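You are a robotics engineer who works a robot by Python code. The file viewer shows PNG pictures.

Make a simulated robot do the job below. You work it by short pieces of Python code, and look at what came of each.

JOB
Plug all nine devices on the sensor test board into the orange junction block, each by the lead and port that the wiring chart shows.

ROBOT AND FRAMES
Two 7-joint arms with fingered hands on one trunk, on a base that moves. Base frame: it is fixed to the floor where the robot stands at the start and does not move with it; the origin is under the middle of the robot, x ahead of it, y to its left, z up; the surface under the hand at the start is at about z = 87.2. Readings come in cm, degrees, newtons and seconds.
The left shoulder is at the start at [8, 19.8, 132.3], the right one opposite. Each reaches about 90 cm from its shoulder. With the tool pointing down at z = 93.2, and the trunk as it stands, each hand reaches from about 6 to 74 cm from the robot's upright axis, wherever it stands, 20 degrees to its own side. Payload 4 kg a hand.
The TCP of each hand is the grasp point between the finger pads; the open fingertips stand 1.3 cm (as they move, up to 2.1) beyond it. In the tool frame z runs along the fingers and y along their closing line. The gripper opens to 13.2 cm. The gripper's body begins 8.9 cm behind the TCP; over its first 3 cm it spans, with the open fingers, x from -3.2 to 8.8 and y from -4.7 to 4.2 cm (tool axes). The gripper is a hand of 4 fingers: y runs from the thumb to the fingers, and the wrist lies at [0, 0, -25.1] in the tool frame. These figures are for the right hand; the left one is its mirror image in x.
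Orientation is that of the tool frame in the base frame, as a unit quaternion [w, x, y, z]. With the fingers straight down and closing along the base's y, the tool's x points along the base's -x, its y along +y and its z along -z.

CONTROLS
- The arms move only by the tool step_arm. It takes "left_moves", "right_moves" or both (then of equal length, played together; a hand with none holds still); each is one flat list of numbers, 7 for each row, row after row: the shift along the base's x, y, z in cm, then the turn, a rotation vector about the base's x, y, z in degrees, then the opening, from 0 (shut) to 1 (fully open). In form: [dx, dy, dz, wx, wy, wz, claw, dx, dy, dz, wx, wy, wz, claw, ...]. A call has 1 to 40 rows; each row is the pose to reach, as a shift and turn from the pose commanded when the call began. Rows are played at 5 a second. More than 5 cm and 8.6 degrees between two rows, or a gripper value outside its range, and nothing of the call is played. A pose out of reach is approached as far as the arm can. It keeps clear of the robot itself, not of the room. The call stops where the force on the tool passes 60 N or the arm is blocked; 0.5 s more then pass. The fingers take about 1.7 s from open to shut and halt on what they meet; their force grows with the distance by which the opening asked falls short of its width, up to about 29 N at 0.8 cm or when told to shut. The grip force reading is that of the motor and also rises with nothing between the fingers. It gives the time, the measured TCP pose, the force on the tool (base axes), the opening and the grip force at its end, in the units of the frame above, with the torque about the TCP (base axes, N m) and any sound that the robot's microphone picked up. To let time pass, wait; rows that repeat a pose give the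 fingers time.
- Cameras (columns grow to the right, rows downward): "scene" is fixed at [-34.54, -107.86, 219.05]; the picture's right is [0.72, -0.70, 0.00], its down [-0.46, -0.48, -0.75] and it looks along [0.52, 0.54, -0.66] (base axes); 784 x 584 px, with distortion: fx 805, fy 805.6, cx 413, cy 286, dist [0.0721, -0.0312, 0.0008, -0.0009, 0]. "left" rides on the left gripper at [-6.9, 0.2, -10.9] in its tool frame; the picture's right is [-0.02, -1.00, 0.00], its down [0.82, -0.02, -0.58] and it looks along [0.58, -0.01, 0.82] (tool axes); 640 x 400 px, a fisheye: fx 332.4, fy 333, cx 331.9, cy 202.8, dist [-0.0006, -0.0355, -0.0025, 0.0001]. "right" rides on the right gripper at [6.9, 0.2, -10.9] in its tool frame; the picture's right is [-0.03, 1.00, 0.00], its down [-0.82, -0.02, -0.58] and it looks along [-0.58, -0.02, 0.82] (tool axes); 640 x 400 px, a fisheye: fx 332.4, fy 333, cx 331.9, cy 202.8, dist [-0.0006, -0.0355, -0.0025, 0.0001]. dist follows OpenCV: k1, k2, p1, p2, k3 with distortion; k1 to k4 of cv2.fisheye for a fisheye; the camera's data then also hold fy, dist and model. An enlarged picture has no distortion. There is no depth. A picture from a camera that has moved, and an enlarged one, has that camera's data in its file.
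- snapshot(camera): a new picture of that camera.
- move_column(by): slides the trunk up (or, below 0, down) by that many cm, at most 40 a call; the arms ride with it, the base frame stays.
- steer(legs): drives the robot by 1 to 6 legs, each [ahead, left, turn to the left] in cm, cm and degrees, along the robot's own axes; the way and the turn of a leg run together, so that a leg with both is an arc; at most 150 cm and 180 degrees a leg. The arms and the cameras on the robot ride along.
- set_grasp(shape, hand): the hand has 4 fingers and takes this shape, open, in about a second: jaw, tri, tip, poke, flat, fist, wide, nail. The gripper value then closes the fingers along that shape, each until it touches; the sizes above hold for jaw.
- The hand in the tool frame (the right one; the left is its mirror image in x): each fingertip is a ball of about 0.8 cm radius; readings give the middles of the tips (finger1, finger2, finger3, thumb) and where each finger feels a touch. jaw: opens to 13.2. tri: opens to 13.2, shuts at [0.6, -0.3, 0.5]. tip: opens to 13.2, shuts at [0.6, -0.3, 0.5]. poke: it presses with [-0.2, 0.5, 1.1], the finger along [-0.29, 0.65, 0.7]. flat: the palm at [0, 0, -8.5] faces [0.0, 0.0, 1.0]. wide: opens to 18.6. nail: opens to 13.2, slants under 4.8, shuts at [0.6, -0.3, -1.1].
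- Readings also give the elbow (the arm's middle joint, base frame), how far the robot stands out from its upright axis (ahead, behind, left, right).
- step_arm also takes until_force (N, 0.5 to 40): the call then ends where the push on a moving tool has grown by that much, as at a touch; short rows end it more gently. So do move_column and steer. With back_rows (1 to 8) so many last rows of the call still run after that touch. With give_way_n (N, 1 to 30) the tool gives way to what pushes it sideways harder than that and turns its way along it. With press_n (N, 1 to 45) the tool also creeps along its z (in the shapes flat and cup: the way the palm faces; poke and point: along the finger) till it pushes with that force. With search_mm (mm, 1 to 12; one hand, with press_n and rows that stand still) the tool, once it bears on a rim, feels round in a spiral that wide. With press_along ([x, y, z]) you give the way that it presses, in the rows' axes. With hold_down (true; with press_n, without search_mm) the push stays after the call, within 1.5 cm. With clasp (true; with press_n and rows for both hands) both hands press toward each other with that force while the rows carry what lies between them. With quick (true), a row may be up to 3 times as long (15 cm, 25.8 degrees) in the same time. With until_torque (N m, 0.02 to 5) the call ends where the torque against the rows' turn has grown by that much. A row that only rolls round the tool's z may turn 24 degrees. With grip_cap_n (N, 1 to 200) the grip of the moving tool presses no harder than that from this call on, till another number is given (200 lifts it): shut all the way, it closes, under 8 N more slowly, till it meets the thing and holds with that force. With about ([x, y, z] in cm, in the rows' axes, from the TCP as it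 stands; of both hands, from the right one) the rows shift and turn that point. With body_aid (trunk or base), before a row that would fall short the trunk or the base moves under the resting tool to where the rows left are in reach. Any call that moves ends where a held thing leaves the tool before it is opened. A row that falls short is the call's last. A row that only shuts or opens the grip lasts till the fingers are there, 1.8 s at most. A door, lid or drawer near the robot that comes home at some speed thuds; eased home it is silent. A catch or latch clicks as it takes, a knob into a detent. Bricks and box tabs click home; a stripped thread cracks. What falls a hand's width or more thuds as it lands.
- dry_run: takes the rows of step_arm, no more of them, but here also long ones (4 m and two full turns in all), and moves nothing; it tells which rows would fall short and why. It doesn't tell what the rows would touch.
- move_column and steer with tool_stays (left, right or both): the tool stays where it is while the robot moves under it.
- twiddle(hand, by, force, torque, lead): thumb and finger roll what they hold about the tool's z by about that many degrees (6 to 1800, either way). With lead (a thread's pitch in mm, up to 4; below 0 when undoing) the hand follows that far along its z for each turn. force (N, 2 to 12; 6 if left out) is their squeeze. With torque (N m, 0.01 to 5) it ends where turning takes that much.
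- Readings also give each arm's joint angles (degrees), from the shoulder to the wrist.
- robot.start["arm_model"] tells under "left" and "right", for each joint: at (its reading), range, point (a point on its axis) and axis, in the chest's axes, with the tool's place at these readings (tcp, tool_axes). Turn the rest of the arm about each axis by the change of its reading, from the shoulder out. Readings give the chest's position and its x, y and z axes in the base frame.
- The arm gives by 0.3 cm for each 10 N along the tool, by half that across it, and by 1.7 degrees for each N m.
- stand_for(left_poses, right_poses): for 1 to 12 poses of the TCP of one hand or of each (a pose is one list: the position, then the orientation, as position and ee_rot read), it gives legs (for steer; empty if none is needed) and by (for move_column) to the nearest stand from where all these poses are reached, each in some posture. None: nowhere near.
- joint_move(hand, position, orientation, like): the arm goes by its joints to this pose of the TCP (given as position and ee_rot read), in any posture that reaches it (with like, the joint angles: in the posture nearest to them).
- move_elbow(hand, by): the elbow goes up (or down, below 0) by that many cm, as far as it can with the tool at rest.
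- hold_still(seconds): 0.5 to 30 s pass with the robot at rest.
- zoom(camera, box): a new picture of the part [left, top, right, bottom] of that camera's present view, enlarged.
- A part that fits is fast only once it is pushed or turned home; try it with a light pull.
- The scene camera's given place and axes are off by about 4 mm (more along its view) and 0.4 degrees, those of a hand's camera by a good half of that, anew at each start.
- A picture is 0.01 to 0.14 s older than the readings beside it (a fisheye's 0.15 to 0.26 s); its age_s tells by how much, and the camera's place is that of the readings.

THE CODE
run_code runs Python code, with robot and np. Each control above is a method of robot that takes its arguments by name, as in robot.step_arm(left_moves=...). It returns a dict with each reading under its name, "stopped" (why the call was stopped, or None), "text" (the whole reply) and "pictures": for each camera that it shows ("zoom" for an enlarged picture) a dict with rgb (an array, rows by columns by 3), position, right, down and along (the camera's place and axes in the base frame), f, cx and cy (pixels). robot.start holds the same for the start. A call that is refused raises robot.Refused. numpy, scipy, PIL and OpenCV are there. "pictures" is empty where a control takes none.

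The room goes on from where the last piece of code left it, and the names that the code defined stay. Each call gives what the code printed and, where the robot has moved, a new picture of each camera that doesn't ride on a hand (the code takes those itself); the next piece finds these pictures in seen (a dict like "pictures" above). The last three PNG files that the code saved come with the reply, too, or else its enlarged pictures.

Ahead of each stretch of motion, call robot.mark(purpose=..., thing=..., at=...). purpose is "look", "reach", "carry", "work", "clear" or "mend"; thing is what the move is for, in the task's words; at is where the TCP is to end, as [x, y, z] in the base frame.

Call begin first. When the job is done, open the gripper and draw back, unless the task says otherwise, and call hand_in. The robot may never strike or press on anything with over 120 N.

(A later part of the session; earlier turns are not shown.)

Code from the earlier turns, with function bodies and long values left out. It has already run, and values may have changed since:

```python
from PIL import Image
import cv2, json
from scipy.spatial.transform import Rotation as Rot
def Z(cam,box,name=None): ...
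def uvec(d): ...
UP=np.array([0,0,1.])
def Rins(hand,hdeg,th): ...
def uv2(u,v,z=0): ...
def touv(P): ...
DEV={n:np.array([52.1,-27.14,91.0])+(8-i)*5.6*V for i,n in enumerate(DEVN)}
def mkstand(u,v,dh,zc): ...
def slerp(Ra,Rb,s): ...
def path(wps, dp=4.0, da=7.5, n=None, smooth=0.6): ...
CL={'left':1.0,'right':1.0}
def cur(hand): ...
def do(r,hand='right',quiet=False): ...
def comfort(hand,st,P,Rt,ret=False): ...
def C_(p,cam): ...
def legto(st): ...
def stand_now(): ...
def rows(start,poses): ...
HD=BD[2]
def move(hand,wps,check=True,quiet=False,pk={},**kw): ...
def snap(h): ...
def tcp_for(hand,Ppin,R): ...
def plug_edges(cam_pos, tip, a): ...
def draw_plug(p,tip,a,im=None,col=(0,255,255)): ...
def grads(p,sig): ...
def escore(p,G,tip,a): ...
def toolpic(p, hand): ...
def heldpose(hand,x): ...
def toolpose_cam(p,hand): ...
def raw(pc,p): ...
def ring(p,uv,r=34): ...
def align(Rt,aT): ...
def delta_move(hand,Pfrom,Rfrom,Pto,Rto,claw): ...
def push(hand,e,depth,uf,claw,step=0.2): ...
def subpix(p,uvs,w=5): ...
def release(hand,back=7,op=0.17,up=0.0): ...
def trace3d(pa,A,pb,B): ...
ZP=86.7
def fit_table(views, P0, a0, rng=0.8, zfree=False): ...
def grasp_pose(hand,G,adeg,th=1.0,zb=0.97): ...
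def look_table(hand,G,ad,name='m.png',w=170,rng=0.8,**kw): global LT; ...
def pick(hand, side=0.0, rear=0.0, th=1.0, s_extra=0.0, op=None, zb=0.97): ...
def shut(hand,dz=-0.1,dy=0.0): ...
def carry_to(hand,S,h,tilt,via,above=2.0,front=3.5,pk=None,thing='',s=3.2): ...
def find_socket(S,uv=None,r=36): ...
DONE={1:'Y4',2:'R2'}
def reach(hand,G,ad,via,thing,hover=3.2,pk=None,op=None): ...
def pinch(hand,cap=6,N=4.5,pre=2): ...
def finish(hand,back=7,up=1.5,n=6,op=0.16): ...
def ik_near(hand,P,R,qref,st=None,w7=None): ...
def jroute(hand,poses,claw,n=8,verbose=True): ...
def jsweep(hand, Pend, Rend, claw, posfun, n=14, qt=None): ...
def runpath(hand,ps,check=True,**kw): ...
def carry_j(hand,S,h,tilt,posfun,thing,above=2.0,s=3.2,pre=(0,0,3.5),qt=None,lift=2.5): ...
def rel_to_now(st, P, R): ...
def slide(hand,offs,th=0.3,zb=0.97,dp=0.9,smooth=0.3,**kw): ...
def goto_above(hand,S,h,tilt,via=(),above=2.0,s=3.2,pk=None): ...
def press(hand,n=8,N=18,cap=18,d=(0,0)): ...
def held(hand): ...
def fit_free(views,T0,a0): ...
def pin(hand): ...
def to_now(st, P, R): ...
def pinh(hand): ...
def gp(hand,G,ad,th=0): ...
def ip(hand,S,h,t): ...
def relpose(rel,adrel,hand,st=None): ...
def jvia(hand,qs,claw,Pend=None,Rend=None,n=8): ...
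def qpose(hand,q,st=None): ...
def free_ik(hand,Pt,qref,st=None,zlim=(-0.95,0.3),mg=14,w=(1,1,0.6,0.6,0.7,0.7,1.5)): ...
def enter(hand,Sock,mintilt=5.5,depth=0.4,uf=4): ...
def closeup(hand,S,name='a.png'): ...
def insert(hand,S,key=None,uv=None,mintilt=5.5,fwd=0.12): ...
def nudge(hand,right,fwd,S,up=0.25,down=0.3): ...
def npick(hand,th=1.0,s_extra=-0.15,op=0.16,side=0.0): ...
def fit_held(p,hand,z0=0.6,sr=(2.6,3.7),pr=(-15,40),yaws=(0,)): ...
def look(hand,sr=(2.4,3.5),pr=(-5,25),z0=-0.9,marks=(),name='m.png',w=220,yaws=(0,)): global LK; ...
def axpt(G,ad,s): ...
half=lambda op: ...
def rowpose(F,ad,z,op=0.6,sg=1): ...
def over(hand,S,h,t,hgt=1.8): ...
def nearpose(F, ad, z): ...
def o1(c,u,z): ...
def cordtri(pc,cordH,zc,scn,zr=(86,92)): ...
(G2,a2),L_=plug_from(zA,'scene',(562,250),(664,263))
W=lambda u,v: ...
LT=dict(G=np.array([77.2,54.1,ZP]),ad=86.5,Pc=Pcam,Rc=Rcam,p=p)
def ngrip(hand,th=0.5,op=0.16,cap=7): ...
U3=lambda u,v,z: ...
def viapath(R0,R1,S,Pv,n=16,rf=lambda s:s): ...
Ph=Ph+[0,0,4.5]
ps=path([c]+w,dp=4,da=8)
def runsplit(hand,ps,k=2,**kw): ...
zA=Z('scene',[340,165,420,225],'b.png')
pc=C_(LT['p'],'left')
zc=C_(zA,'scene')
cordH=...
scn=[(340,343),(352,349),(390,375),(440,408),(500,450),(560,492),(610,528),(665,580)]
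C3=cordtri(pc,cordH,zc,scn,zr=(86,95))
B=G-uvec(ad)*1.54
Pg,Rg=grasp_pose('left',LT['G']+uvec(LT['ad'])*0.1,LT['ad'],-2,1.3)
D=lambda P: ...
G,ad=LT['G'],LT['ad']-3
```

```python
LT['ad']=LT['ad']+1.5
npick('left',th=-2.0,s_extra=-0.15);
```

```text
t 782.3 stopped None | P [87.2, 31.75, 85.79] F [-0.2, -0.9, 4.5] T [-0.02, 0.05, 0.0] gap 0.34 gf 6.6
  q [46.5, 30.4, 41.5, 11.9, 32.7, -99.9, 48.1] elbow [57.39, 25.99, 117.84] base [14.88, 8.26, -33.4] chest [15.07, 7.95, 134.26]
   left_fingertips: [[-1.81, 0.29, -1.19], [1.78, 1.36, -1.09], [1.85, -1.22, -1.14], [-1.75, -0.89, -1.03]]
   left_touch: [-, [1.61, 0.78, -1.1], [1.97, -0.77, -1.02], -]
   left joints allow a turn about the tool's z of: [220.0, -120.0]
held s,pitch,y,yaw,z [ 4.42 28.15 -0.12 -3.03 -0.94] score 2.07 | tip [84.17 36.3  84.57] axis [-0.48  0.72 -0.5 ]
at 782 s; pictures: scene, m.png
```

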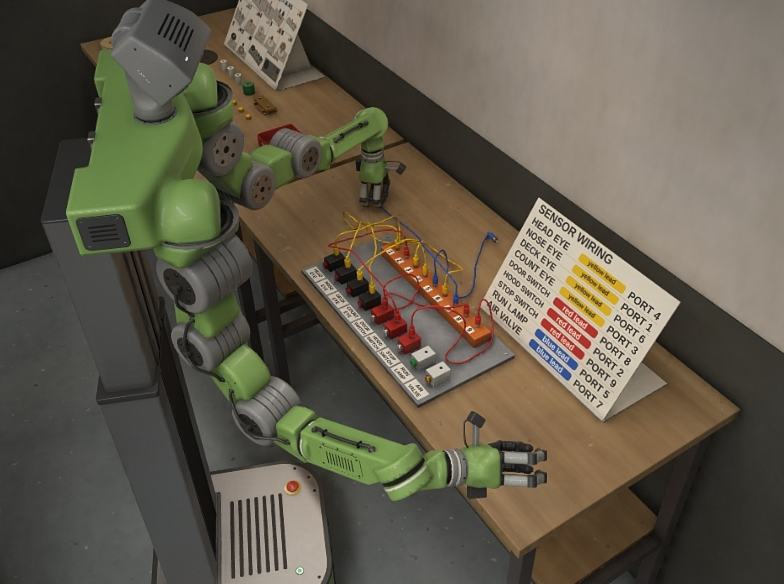

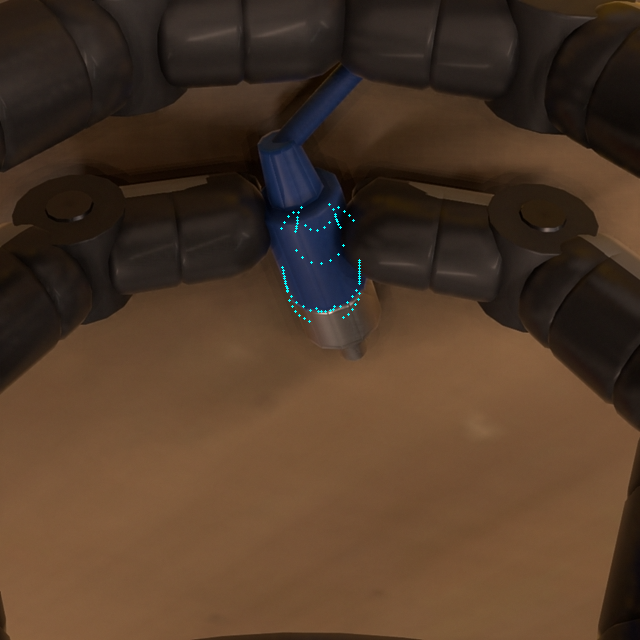

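```python
look('left',sr=(2.6,3.6),pr=(-9,9),z0=-0.95,w=220,yaws=(-22,-16,16,22))
a3=LK['Rc']@LK['aT']; print(np.degrees(np.arctan2(a3[1],a3[0])),np.degrees(np.arctan2(LK['Rc'][1,0],LK['Rc'][0,0])))
```

```text
held s,pitch,y,yaw,z [  3.12  -1.31   0.04 -16.95  -0.91] score 2.29 | tip [84.15 35.32 86.72] axis [-0.74  0.67 -0.01]
137.56498407111349 120.60960954142584
at 782 s; pictures: m.png
```

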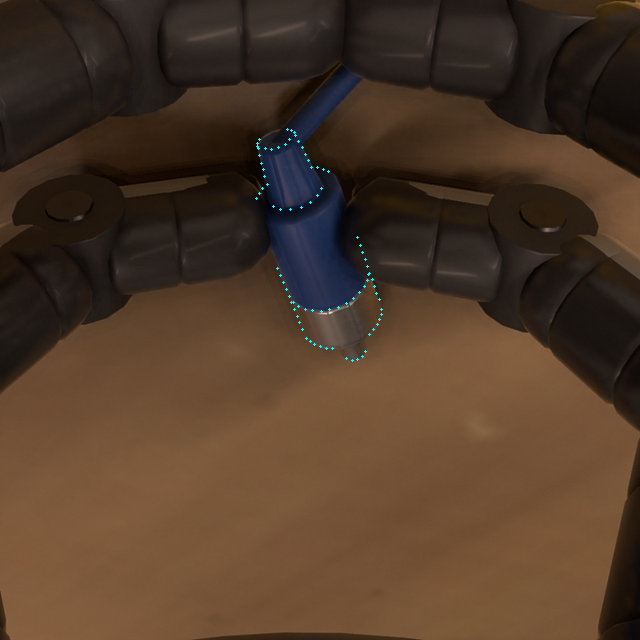

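```python
G=LK['tip']-a3*3.2; G[2]=ZP; ad=137.5
Pg,Rg=grasp_pose('left',G+uvec(ad)*0.1,ad,-1.5,1.35); c=cur('left')
tgt=delta_move('left',LK['Pc'],LK['Rc'],Pg,Rg,0.14)
robot.mark(purpose="mend",thing="blue plug, askew in the pinch",at=tgt[0].round(1).tolist())
c1=(c[0]+[0,0,0.3],c[1],0.14)
ps=[(c1[0],c1[1],0.05),c1]+path([c1,tgt],dp=0.8,da=5)
r=runpath('left',ps)
look_table('left',G,ad,name='a.png',w=200,rng=0.6);
```

```text
t 784.5 stopped None | P [87.71, 32.18, 86.11] F [0.3, -0.5, -0.8] T [-0.01, 0.0, 0.0] gap 1.83 gf 0.0
  q [46.5, 33.4, 40.2, 8.6, 31.2, -98.1, 64.0] elbow [58.2, 26.12, 118.79] base [14.87, 8.26, -33.4] chest [15.12, 7.95, 134.26]
   left_fingertips: [[-1.84, 1.68, -1.11], [1.87, 1.77, -1.01], [1.73, -1.78, -1.03], [-1.84, -1.76, -1.16]]
   left joints allow a turn about the tool's z of: [240.0, -110.0]
plug [86.63 33.28 86.7 ] head 125.5 pitch 0.3 score 2.49 shift [0.13 0.12 0.  ]
at 785 s; pictures: scene, a.png
```

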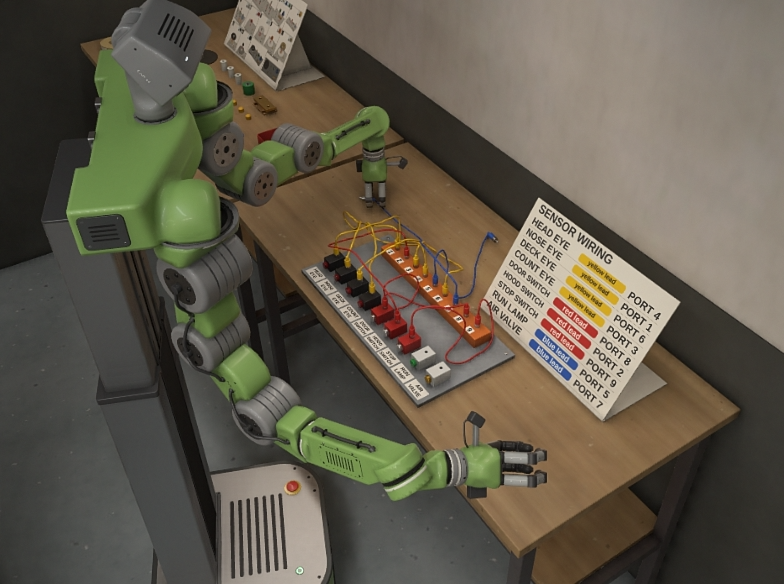

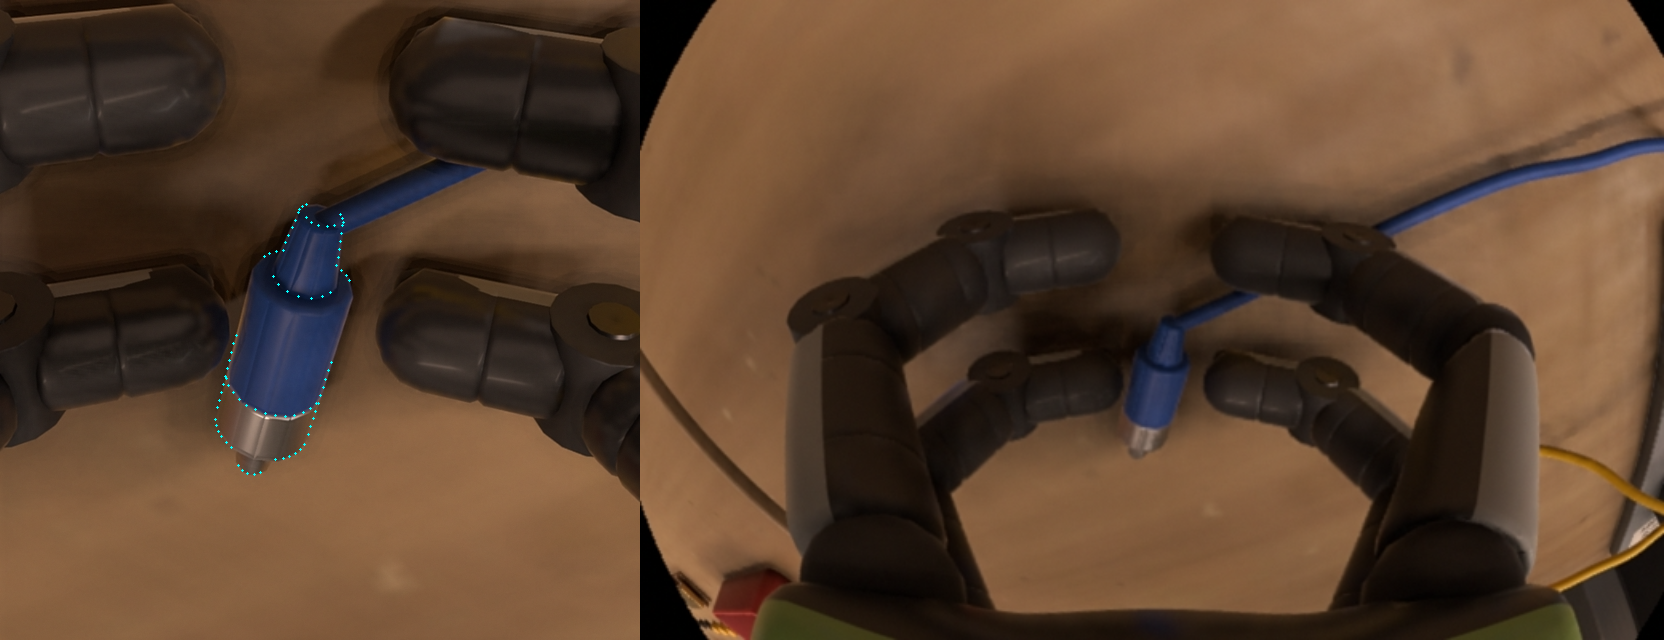

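```python
r=do(robot.step_arm(left_moves=[0,0,0,0,0,-2,0.14]*2+[0,0,0,0,0,-2,0.0]*2,about=[float(x) for x in uvec(137.5)*1.8],press_n=2,press_along=[0,0,-1],grip_cap_n=7),'left'); CL['left']=0.0
look('left',sr=(2.6,3.6),pr=(-9,9),z0=-0.95,w=220,yaws=(-12,-6,0,6,12));
```

```text
t 786.8 stopped None | P [87.6, 31.94, 85.77] F [0.3, -0.4, 2.8] T [-0.06, -0.07, 0.0] gap 0.0 gf 6.7
  q [46.4, 32.6, 40.6, 9.1, 31.2, -97.7, 62.1] elbow [57.87, 25.85, 118.99] base [14.87, 8.26, -33.4] chest [15.11, 7.81, 134.26]
   left_fingertips: [[-1.86, 0.47, -0.93], [1.8, 1.43, -1.09], [1.85, -1.51, -1.1], [-1.94, -0.56, -0.91]]
   left_touch: [-, [1.98, 0.7, -1.01], -, -]
   left joints allow a turn about the tool's z of: [240.0, -110.0]
held s,pitch,y,yaw,z [ 3.14 -1.68 -0.02  8.6  -0.94] score 2.51 | tip [84.55 35.92 86.71] axis [-0.6  0.8  0. ]
at 787 s; pictures: scene, m.png
```

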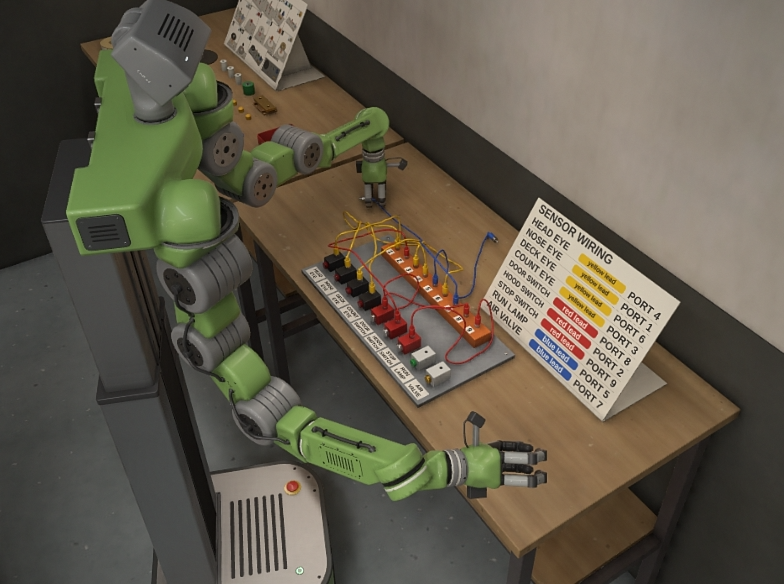

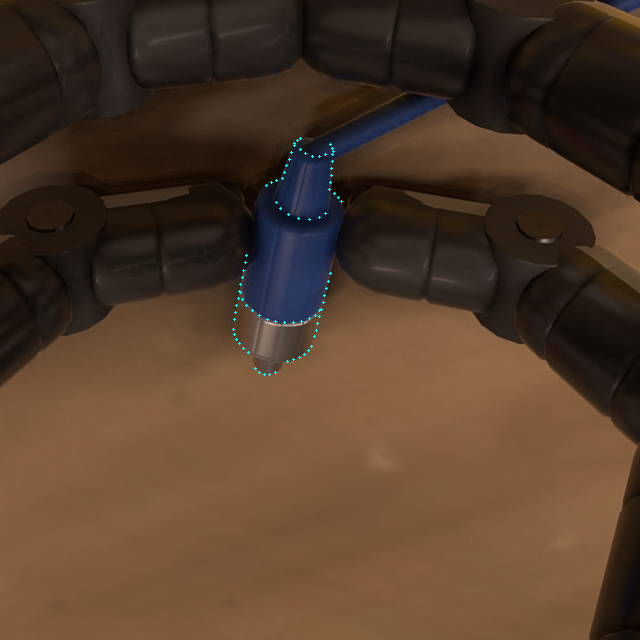

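```python
rw=[0,0,0.05,0,0,-4,0.0, 0,0,0.05,0,0,-7.5,0.0, 0,0,0.05,0,0,-7.5,0.0]
r=do(robot.step_arm(left_moves=rw,about=[float(x) for x in uvec(135.5)*1.8]),'left',quiet=True)
r=do(robot.step_arm(left_moves=[0,0,0,0,0,0,0.0]*2,grip_cap_n=16),'left')
look('left',sr=(2.6,3.6),pr=(-9,9),z0=-0.95,w=220,yaws=(-12,-6,0,6,12));
```

```text
t 788.4 stopped None | P [87.53, 31.97, 85.77] F [0.1, -0.2, 1.0] T [-0.02, 0.01, 0.0] gap 0.0 gf 15.7
  q [46.4, 32.2, 40.6, 9.9, 31.7, -98.6, 55.0] elbow [57.69, 26.07, 118.58] base [14.87, 8.26, -33.4] chest [15.11, 8.0, 134.11]
   left_fingertips: [[-1.8, 0.52, -1.0], [1.78, 1.15, -1.17], [1.82, -1.2, -1.22], [-1.89, -0.57, -0.96]]
   left_touch: [-, [1.79, 0.66, -1.09], [1.8, -0.69, -1.17], -]
   left joints allow a turn about the tool's z of: [230.0, -120.0]
held s,pitch,y,yaw,z [ 3.19 -1.82 -0.04  6.1  -0.94] score 2.37 | tip [84.81 35.99 86.57] axis [-0.53  0.85  0.  ]
at 788 s; pictures: scene, m.png
```

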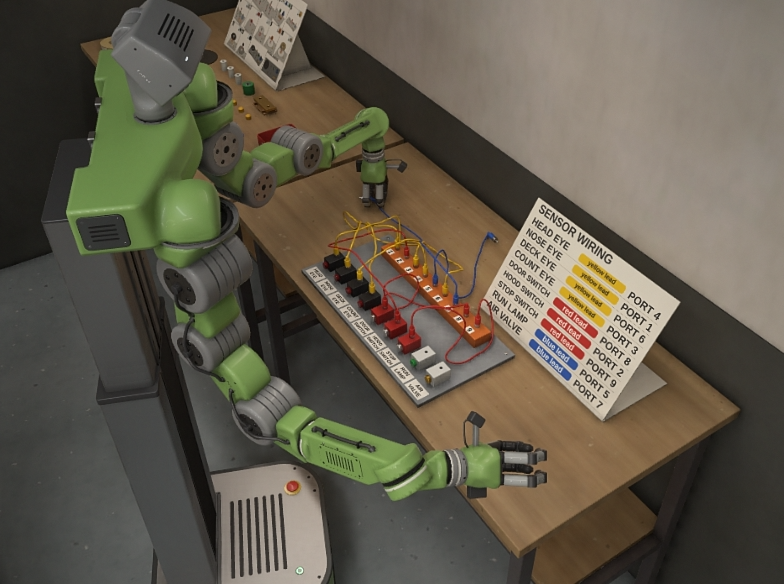

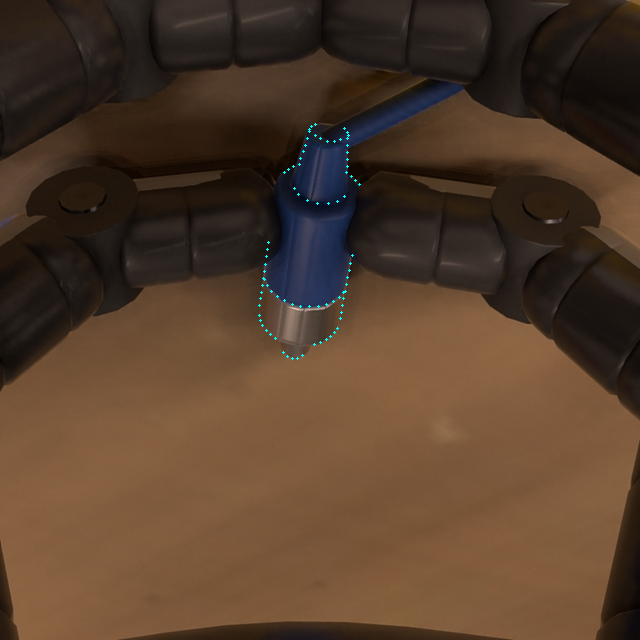

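```python
def over2(hand,S,h,hgt=1.8):
    R=align(Rins(hand,HD+h,0),LK['aT']); return S+[0,0,hgt]-R@LK['tipT'],R
res=[]
for u in (-30,-27,-25):
    for v in range(48,68,3):
        for dh in (-35,-30,-25,-20,-15):
            for zc in (128,131,134):
                st=mkstand(u,v,dh,zc); s2=comfort('left',st,*gp('left',uv2(49.5,74),HD+35))
                if s2<15: continue
                s=[comfort('left',st,*over2('left',DEV['AIR'],h)) for h in (0,-12)]; s3=comfort('left',st,*gp('left',uv2(45,89),HD+60)); s4=comfort('left',st,*ip('left',DEV['RUN'],0,0.5))
                res.append((min(max(s),s2,s3,s4),s,s2,s3,s4,u,v,dh,zc))
for x in sorted(res,key=lambda x:-x[0])[:16]: print(x)
```

```text
(26, [19, 28], 26, 31, 29, -30, 60, -35, 131)
(25, [27, 23], 29, 26, 25, -30, 54, -35, 128)
(25, [26, 24], 27, 35, 25, -30, 57, -35, 128)
(25, [22, 27], 29, 33, 25, -27, 51, -35, 131)
(25, [21, 25], 33, 30, 25, -27, 51, -30, 131)
(25, [18, 26], 27, 34, 25, -27, 60, -35, 134)
(25, [16, 26], 30, 36, 25, -27, 60, -30, 131)
(25, [15, 26], 30, 37, 25, -27, 60, -30, 134)
(25, [19, 26], 36, 39, 25, -25, 51, -35, 131)
(25, [19, 25], 37, 32, 25, -25, 51, -35, 134)
(24, [19, 24], 26, 30, 26, -30, 60, -35, 128)
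(24, [24, 23], 32, 25, 24, -27, 48, -35, 128)
(24, [24, 18], 33, 27, 24, -27, 48, -35, 131)
(24, [19, 25], 39, 35, 24, -27, 60, -35, 128)
(24, [19, 25], 39, 38, 24, -27, 60, -35, 131)
(24, [16, 25], 31, 36, 24, -27, 60, -30, 128)
at 788 s; pictures: none, as the robot has not moved
```

```python
stB=mkstand(-27,55,-34,134)
PA,RA=over2('left',DEV['AIR'],-6); qA=comfort('left',stB,PA,RA,True); print(qA,[comfort('left',stB,*x) for x in (gp('left',uv2(49.5,74),HD+35),gp('left',uv2(45,89),HD+60),ip('left',DEV['RUN'],0,0.5))])
c=cur('left'); P1=U3(27,98,107); R1=Rot.from_rotvec([0,0,-70],degrees=True).as_matrix()@c[1]
R1=Rot.from_rotvec(uvec(HD-45)*18,degrees=True).as_matrix()@R1; print(R1[:,2],comfort('left',stand_now(),P1,R1,True))
ps=path([c,(c[0]+[0,0,2.5],c[1],0.0),(c[0]+[-1,-1,8],slerp(c[1],R1,0.25),0.0),(P1,R1,0.0)],dp=3,da=7.5); print(len(ps),robot.dry_run(left_moves=rows(c,ps))['text'],legto(stB))
```

```text
(22, [-63, -40, 47, 73, -56, -111, -128]) [29, 27, 22]
[ 0.24  0.15 -0.96] (10, [36, -10, 80, 59, 52, -149, 22])
12 every row is in reach
left fingertips at the last pose, as now bent (base frame): [[77.5, 24.2, 107.5], [79.9, 26.8, 108.7], [77.9, 28.1, 108.4], [76.5, 24.8, 107.4]] [10.799958502265644, -9.53586369209971, -11.355963830951623]
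at 788 s; pictures: scene
```

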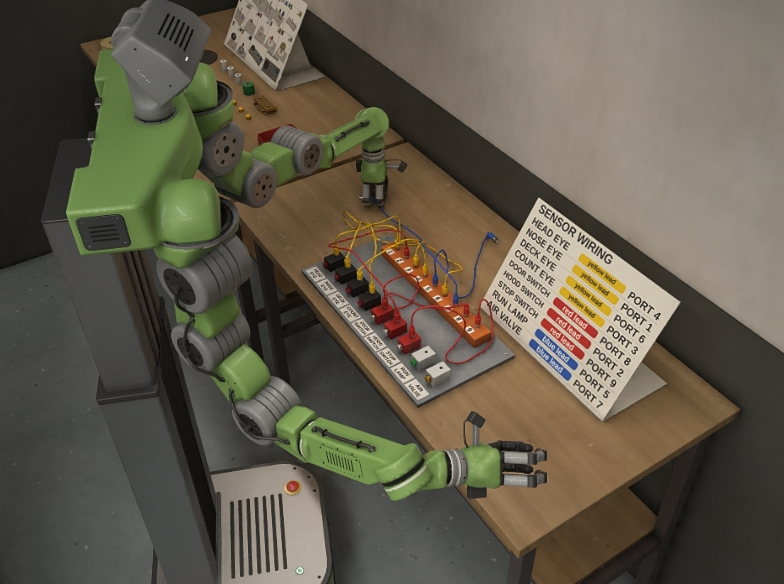

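```python
R1=Rot.from_rotvec(uvec(HD-60)*28,degrees=True).as_matrix()@Rot.from_rotvec([0,0,-75],degrees=True).as_matrix()@c[1]; print(R1[:,2],comfort('left',stand_now(),P1,R1,True))
ps=path([c,(c[0]+[0,0,2.5],c[1],0.0),(c[0]+[-1,-1,8],slerp(c[1],R1,0.25),0.0),(P1,R1,0.0)],dp=3,da=7.5)
robot.mark(purpose="carry",thing="port 7 blue lead's plug to the AIR VALVE",at=PA.round(1).tolist())
r=runpath('left',ps)
if r and not r['stopped']:
    r=do(robot.steer(legs=[legto(stB)]),'left')
look('left',sr=(2.6,3.6),pr=(-12,12),z0=-0.95,w=220,yaws=(0,6)); zA=Z('scene',[340,170,540,320],'b.png')
```

```text
[ 0.43  0.14 -0.89] (13, [37, -5, 51, 94, 56, -151, 17])
t 792.1 stopped None | P [78.31, 25.98, 106.91] F [-0.7, 0.2, -1.0] T [0.01, -0.02, -0.01] gap 0.0 gf 15.7
  q [38.0, -32.7, 96.1, 59.9, 35.0, -119.9, -2.9] elbow [39.87, 20.96, 115.66] base [14.87, 8.26, -33.4] chest [14.99, 7.96, 134.16]
   left_fingertips: [[-1.8, 0.52, -1.0], [1.78, 1.15, -1.17], [1.82, -1.2, -1.22], [-1.89, -0.57, -0.96]]
   left_touch: [-, [1.86, 0.67, -1.1], [1.86, -0.73, -1.1], -]
   left joints allow a turn about the tool's z of: [200.0, -170.0]
t 794.1 stopped None | P [82.81, -1.22, 107.05] F [-0.6, 0.7, -0.6] T [0.03, -0.03, -0.03] gap 0.0 gf 15.8
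  q [38.0, -32.9, 96.2, 60.1, 35.1, -120.0, -2.9] elbow [44.11, 1.06, 115.68] base [17.11, -6.51, -45.0] chest [17.34, -6.44, 134.21]
   left_fingertips: [[-1.8, 0.52, -1.0], [1.78, 1.15, -1.17], [1.82, -1.2, -1.22], [-1.89, -0.57, -0.96]]
   left_touch: [-, [1.9, 0.62, -1.09], [1.79, -0.69, -1.07], -]
held s,pitch,y,yaw,z [ 3.2  -1.36 -0.03  4.72 -0.93] score 2.8 | tip [ 86.01   2.03 109.87] axis [0.7  0.59 0.41]
at 795 s; pictures: scene, m.png, b.png
```

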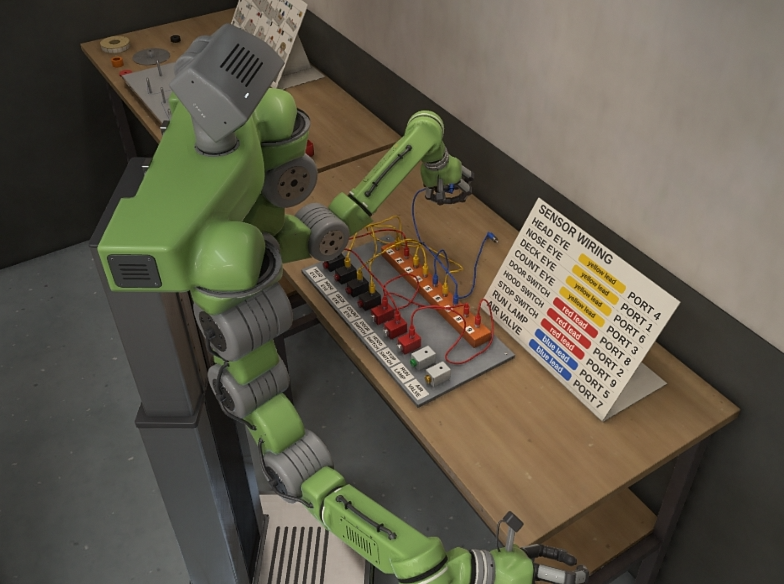

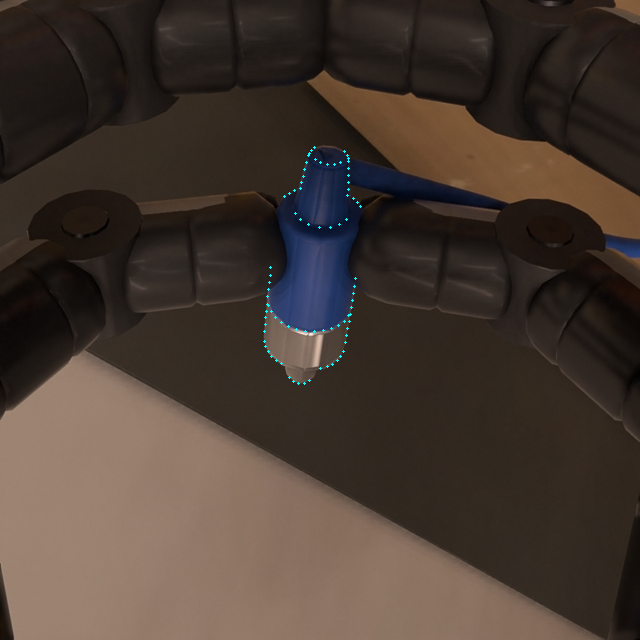

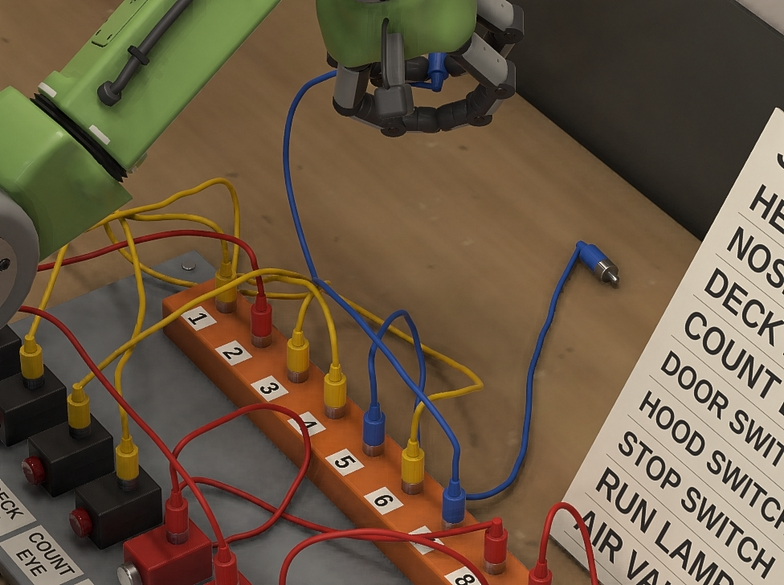

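```python
Z('scene',[400,226,445,260],'a.png'); p=snap('left'); Image.fromarray(cv2.resize(p['rgb'],(1280,800),interpolation=cv2.INTER_CUBIC)).save('b.png')
```

```text
at 795 s; pictures: a.png, b.png
```

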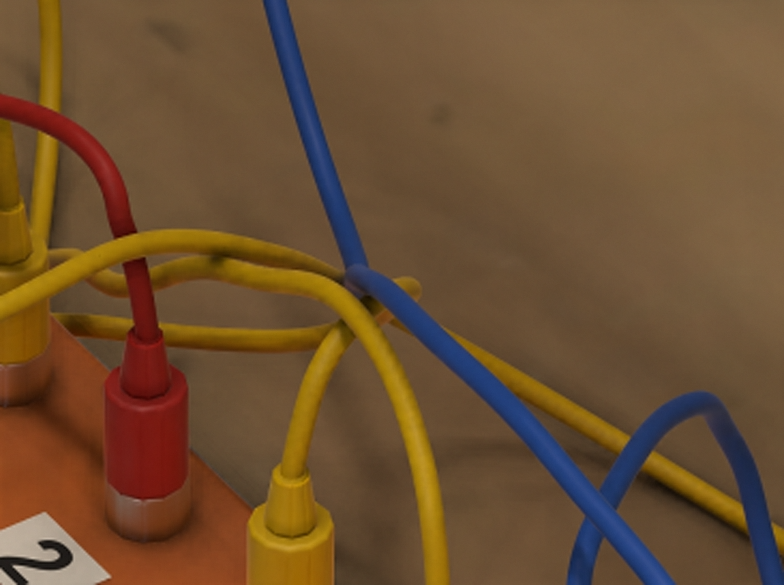

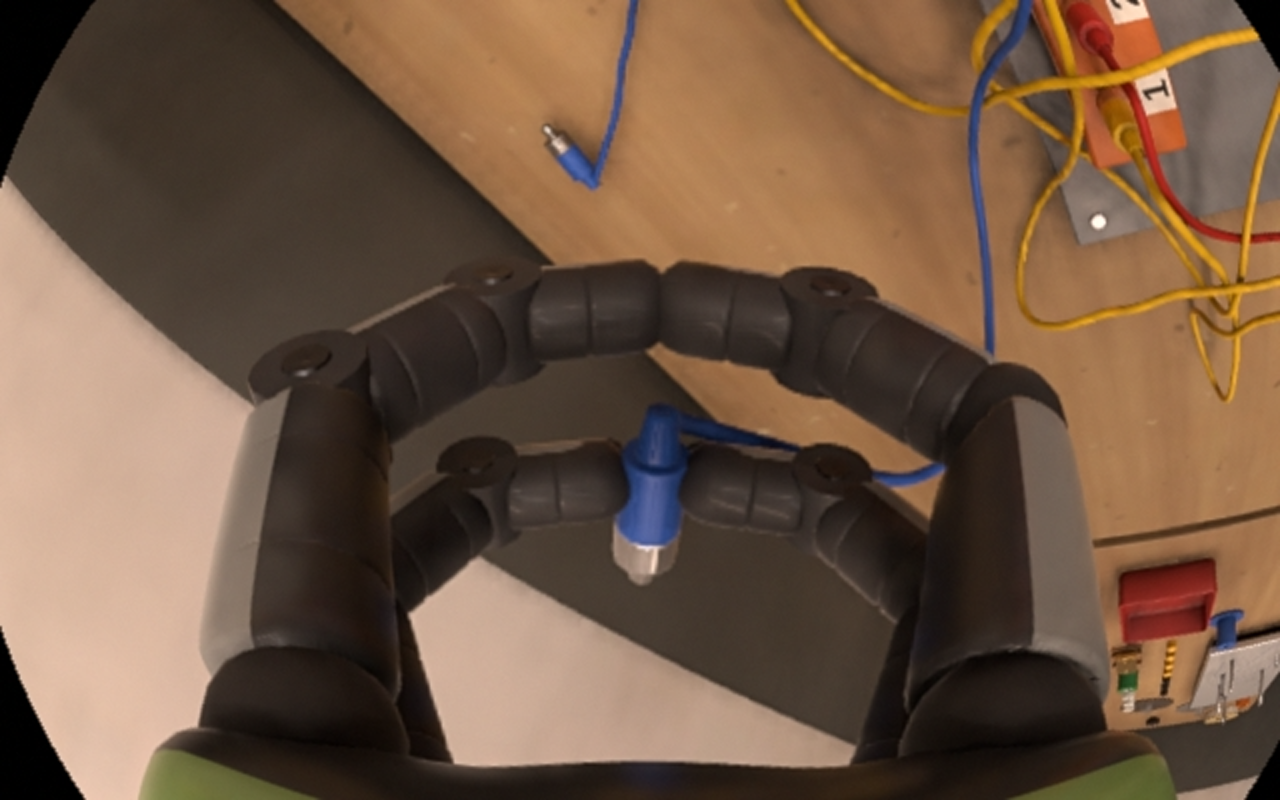

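```python
PA,RA=over2('left',DEV['AIR'],-6); qt=np.array(comfort('left',stand_now(),PA,RA,True)[1],float)
c=cur('left'); Ppre=PA+UP*3.0+uvec(HD-50)*1.0
w=jsweep('left',Ppre,RA,0.0,[(U3(31,66,112),0.25),(U3(25,52,113),0.52),(U3(18,38,107),0.82)],n=16,qt=qt)
ps=path([c]+w+[(PA,RA,0.0)],dp=3.5,da=7.7); d=robot.dry_run(left_moves=rows(c,ps))['text']; print(len(ps),d)
print([(touv(P).round(0).tolist(),R[:,2].round(1).tolist(),R[:,0].round(1).tolist()) for P,R,_ in ps[::3]])
```

```text
q [  38.   -32.9   96.2   60.1   35.1 -120.    -2.9] -> [ -63.  -41.   46.   75.  -55. -111. -129.]
32 every row is in reach
left fingertips at the last pose, as now bent (base frame): [[52.6, -26.7, 98.7], [52.6, -26.2, 95.0], [51.9, -28.5, 95.2], [52.2, -27.7, 98.9]]
[([36.0, 71.0, 107.0], [0.4, 0.1, -0.9], [0.7, 0.6, 0.4]), ([34.0, 69.0, 109.0], [0.4, 0.2, -0.9], [0.9, 0.3, 0.4]), ([32.0, 67.0, 111.0], [0.4, 0.2, -0.9], [0.9, -0.1, 0.4]), ([29.0, 62.0, 112.0], [0.5, 0.3, -0.8], [0.8, -0.5, 0.3]), ([27.0, 57.0, 113.0], [0.6, 0.3, -0.7], [0.6, -0.8, 0.1]), ([25.0, 52.0, 113.0], [0.7, 0.3, -0.6], [0.4, -0.9, -0.1]), ([23.0, 47.0, 111.0], [0.8, 0.3, -0.5], [0.1, -0.9, -0.3]), ([20.0, 43.0, 109.0], [0.9, 0.2, -0.4], [-0.1, -0.8, -0.6]), ([18.0, 39.0, 107.0], [1.0, 0.1, -0.2], [-0.2, -0.6, -0.8]), ([15.0, 39.0, 103.0], [1.0, -0.1, -0.1], [-0.1, -0.3, -0.9]), ([13.0, 40.0, 98.0], [1.0, -0.3, 0.0], [-0.0, -0.1, -1.0])]
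at 795 s; pictures: scene
```

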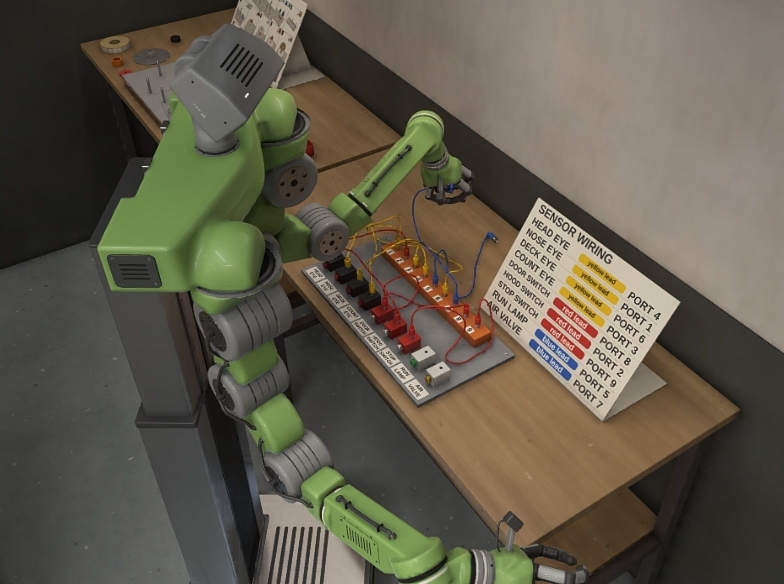

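```python
r=runpath('left',ps)
look('left',sr=(2.6,3.6),pr=(-15,15),z0=-0.95,marks=[DEV['AIR']],yaws=(0,5)); zA=Z('scene',[350,230,550,380],'b.png')
```

```text
t 801.5 stopped None | P [53.49, -27.67, 96.99] F [0.1, 0.4, -0.4] T [0.03, 0.03, 0.0] gap 0.0 gf 15.7
  q [-63.7, -48.0, 62.0, 61.4, -53.9, -113.1, -123.5] elbow [38.57, 6.62, 107.6] base [17.12, -6.49, -45.0] chest [17.26, -6.42, 134.12]
   left_fingertips: [[-1.8, 0.52, -1.0], [1.78, 1.15, -1.17], [1.82, -1.2, -1.22], [-1.89, -0.57, -0.96]]
   left_touch: [-, [1.9, 0.68, -1.04], [1.74, -0.7, -1.06], -]
   left joints allow a turn about the tool's z of: [50.0, -300.0]
held s,pitch,y,yaw,z [ 3.19 -0.32 -0.03  2.46 -0.91] score 2.86 | tip [ 52.52 -27.78  92.1 ] axis [ 0.01 -0.05 -1.  ]
at 802 s; pictures: scene, m.png, b.png
```

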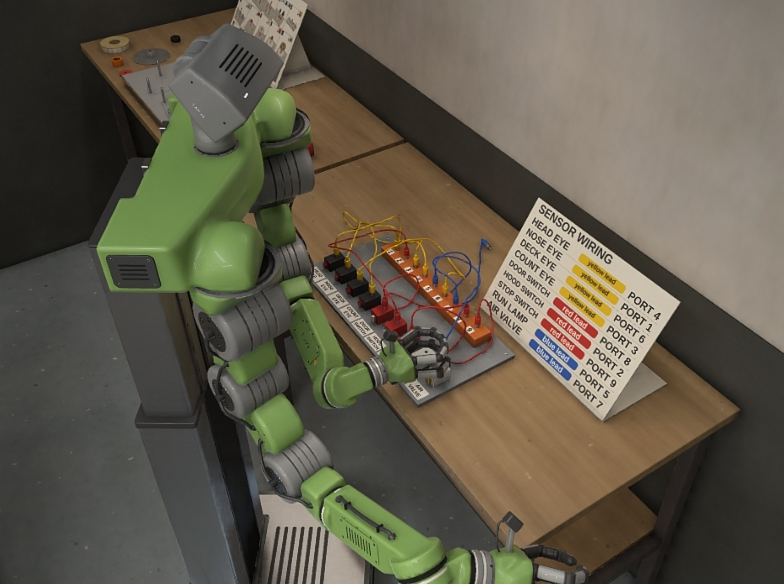

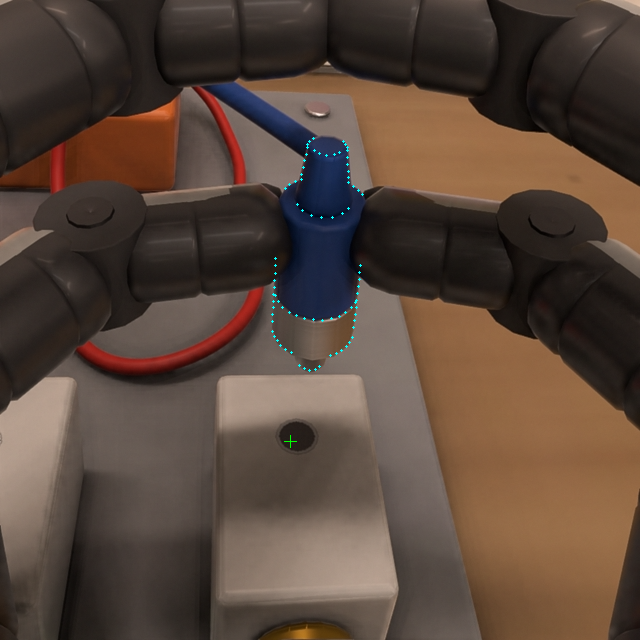

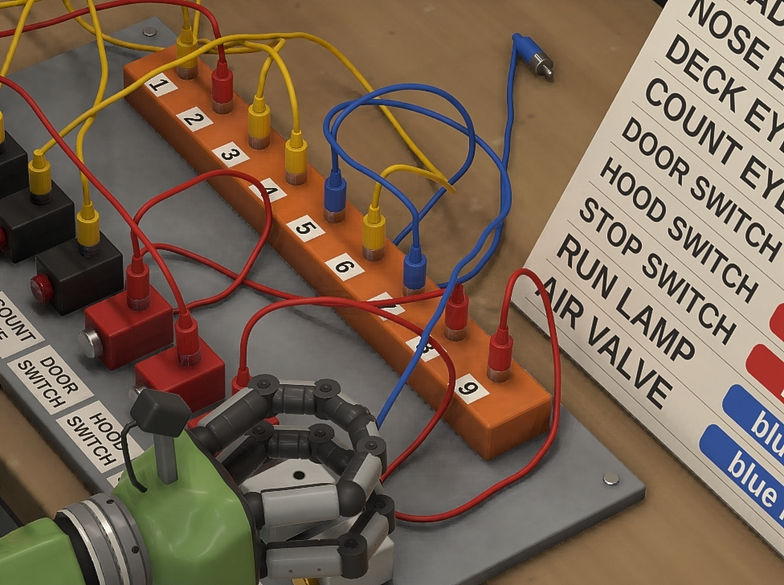

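```python
Sock=insert('left',DEV['AIR'],uv=(297,437),mintilt=-5)
```

```text
socket px [297. 437.] at [ 52.42 -27.68  90.22] off model [ 0.06 -0.16  0.  ]
tilt -0.3 height 1.88 lateral [-0.1   0.09]
t 804.3 stopped stopped in row 7 (left hand): the force on the tool changed by as much as was asked; the commanded pose now lies on the row's line, as far along as the tool got | P [53.28, -27.84, 94.81] F [0.9, 1.1, -1.3] T [0.04, -0.05, -0.01] gap 0.0 gf 29.7
  q [-63.9, -45.9, 60.5, 58.7, -52.4, -112.8, -124.0] elbow [38.39, 6.13, 107.15] base [17.12, -6.48, -45.0] chest [17.31, -6.39, 134.11]
   left_fingertips: [[-1.82, 0.42, -0.99], [1.78, 1.15, -1.17], [1.78, -1.13, -1.29], [-1.91, -0.47, -1.08]]
   left_touch: [-, [1.98, 0.66, -0.98], [1.82, -0.56, -1.15], -]
   left joints allow a turn about the tool's z of: [50.0, -300.0]
   stopped in row 7 (left hand): the force on the tool changed by as much as was asked; the commanded pose now lies on the row's line, as far along as the tool got
held s,pitch,y,yaw,z [ 3.25  1.4   0.    2.2  -0.92] score 2.81 | tip [ 52.58 -27.64  89.78] axis [ 0.02 -0.01 -1.  ]
at 804 s; pictures: scene, m1.png, a.png
```

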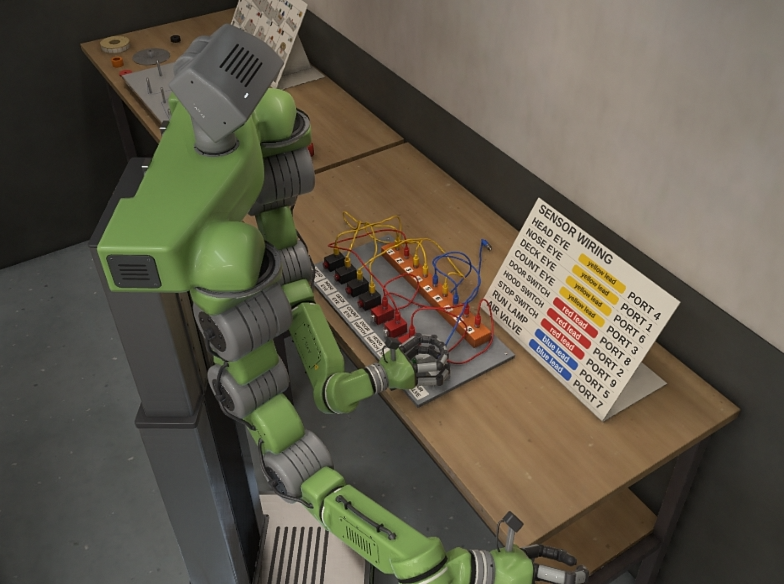

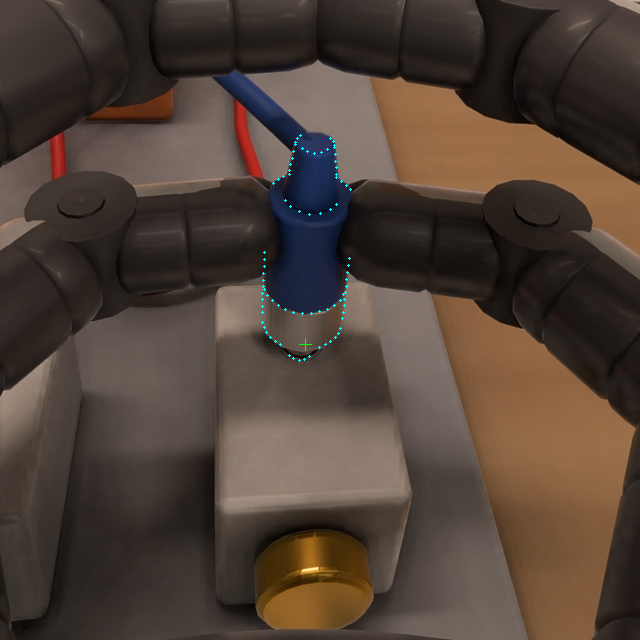

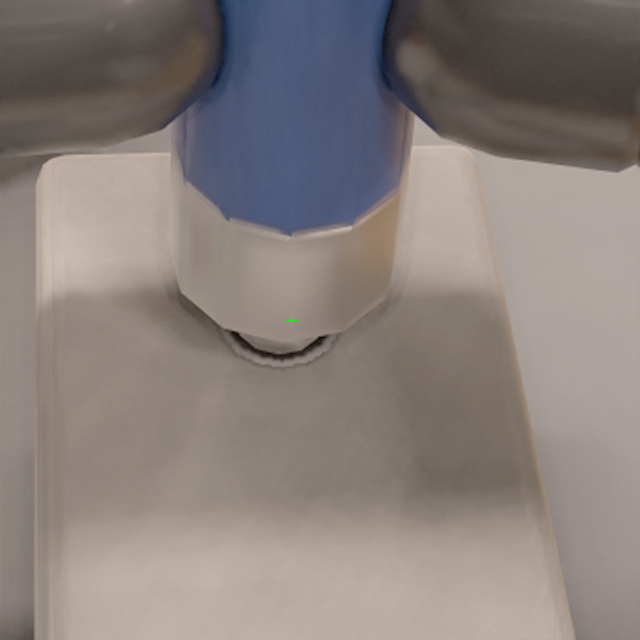

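```python
r=press('left',n=6,cap=200,d=(0.02,0.03))
closeup('left',Sock)
```

```text
t 805.7 stopped None | P [53.2, -27.72, 94.27] F [3.0, 1.9, 14.8] T [0.15, 0.04, -0.02] gap 0.0 gf 28.9
  q [-63.8, -44.3, 59.1, 57.2, -52.7, -112.8, -122.4] elbow [37.91, 5.67, 106.8] base [17.12, -6.48, -44.9] chest [17.22, -6.16, 134.19]
   left_fingertips: [[-1.82, 0.42, -0.99], [1.78, 1.15, -1.17], [1.78, -1.13, -1.29], [-1.91, -0.47, -1.08]]
   left_touch: [-, [2.06, 0.73, -0.98], [1.82, -0.6, -1.1], -]
   left joints allow a turn about the tool's z of: [60.0, -300.0]
   heard: snap
went 0.54
at 806 s; pictures: scene, a.png
```

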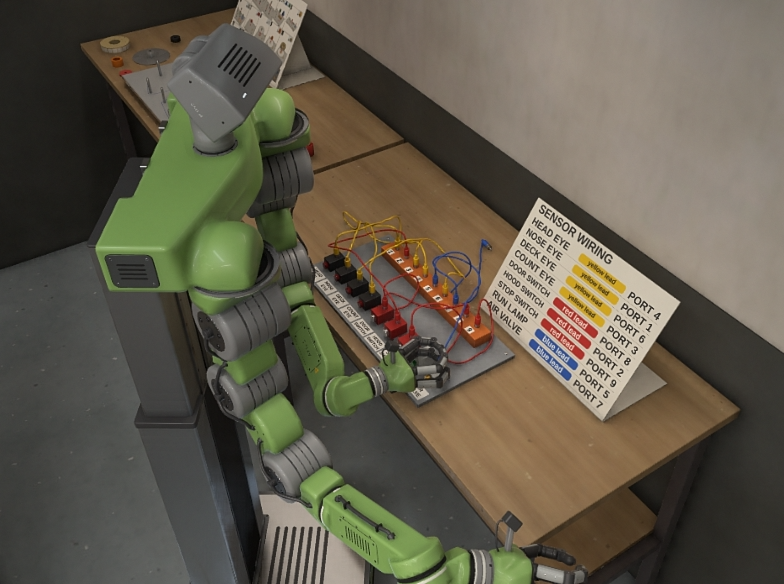

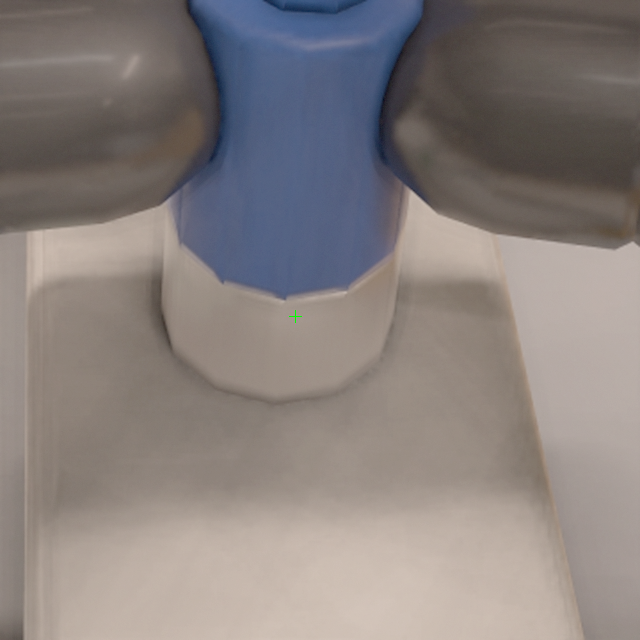

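```python
DONE['AIR']='B2'
release('left',back=6,op=0.15,up=2)
p=snap('left'); Image.fromarray(cv2.resize(p['rgb'],(1280,800),interpolation=cv2.INTER_CUBIC)).save('a.png'); zA=Z('scene',[410,228,510,303],'b.png'); zC=Z('scene',[460,228,510,265],'c.png')
```

```text
t 808.2 stopped None | P [47.56, -25.88, 95.62] F [-0.6, 0.1, 0.7] T [-0.03, 0.03, 0.01] gap 1.98 gf 0.1
  q [-77.9, -44.1, 58.8, 60.5, -36.2, -133.9, -112.6] elbow [38.94, 5.3, 106.75] base [17.12, -6.48, -45.0] chest [17.28, -6.39, 134.26]
   left_fingertips: [[-1.78, 1.79, -1.03], [1.83, 1.79, -1.1], [1.93, -1.81, -1.12], [-1.9, -1.76, -1.01]]
   left joints allow a turn about the tool's z of: [70.0, -290.0]
at 808 s; pictures: scene, a.png, b.png, c.png
```

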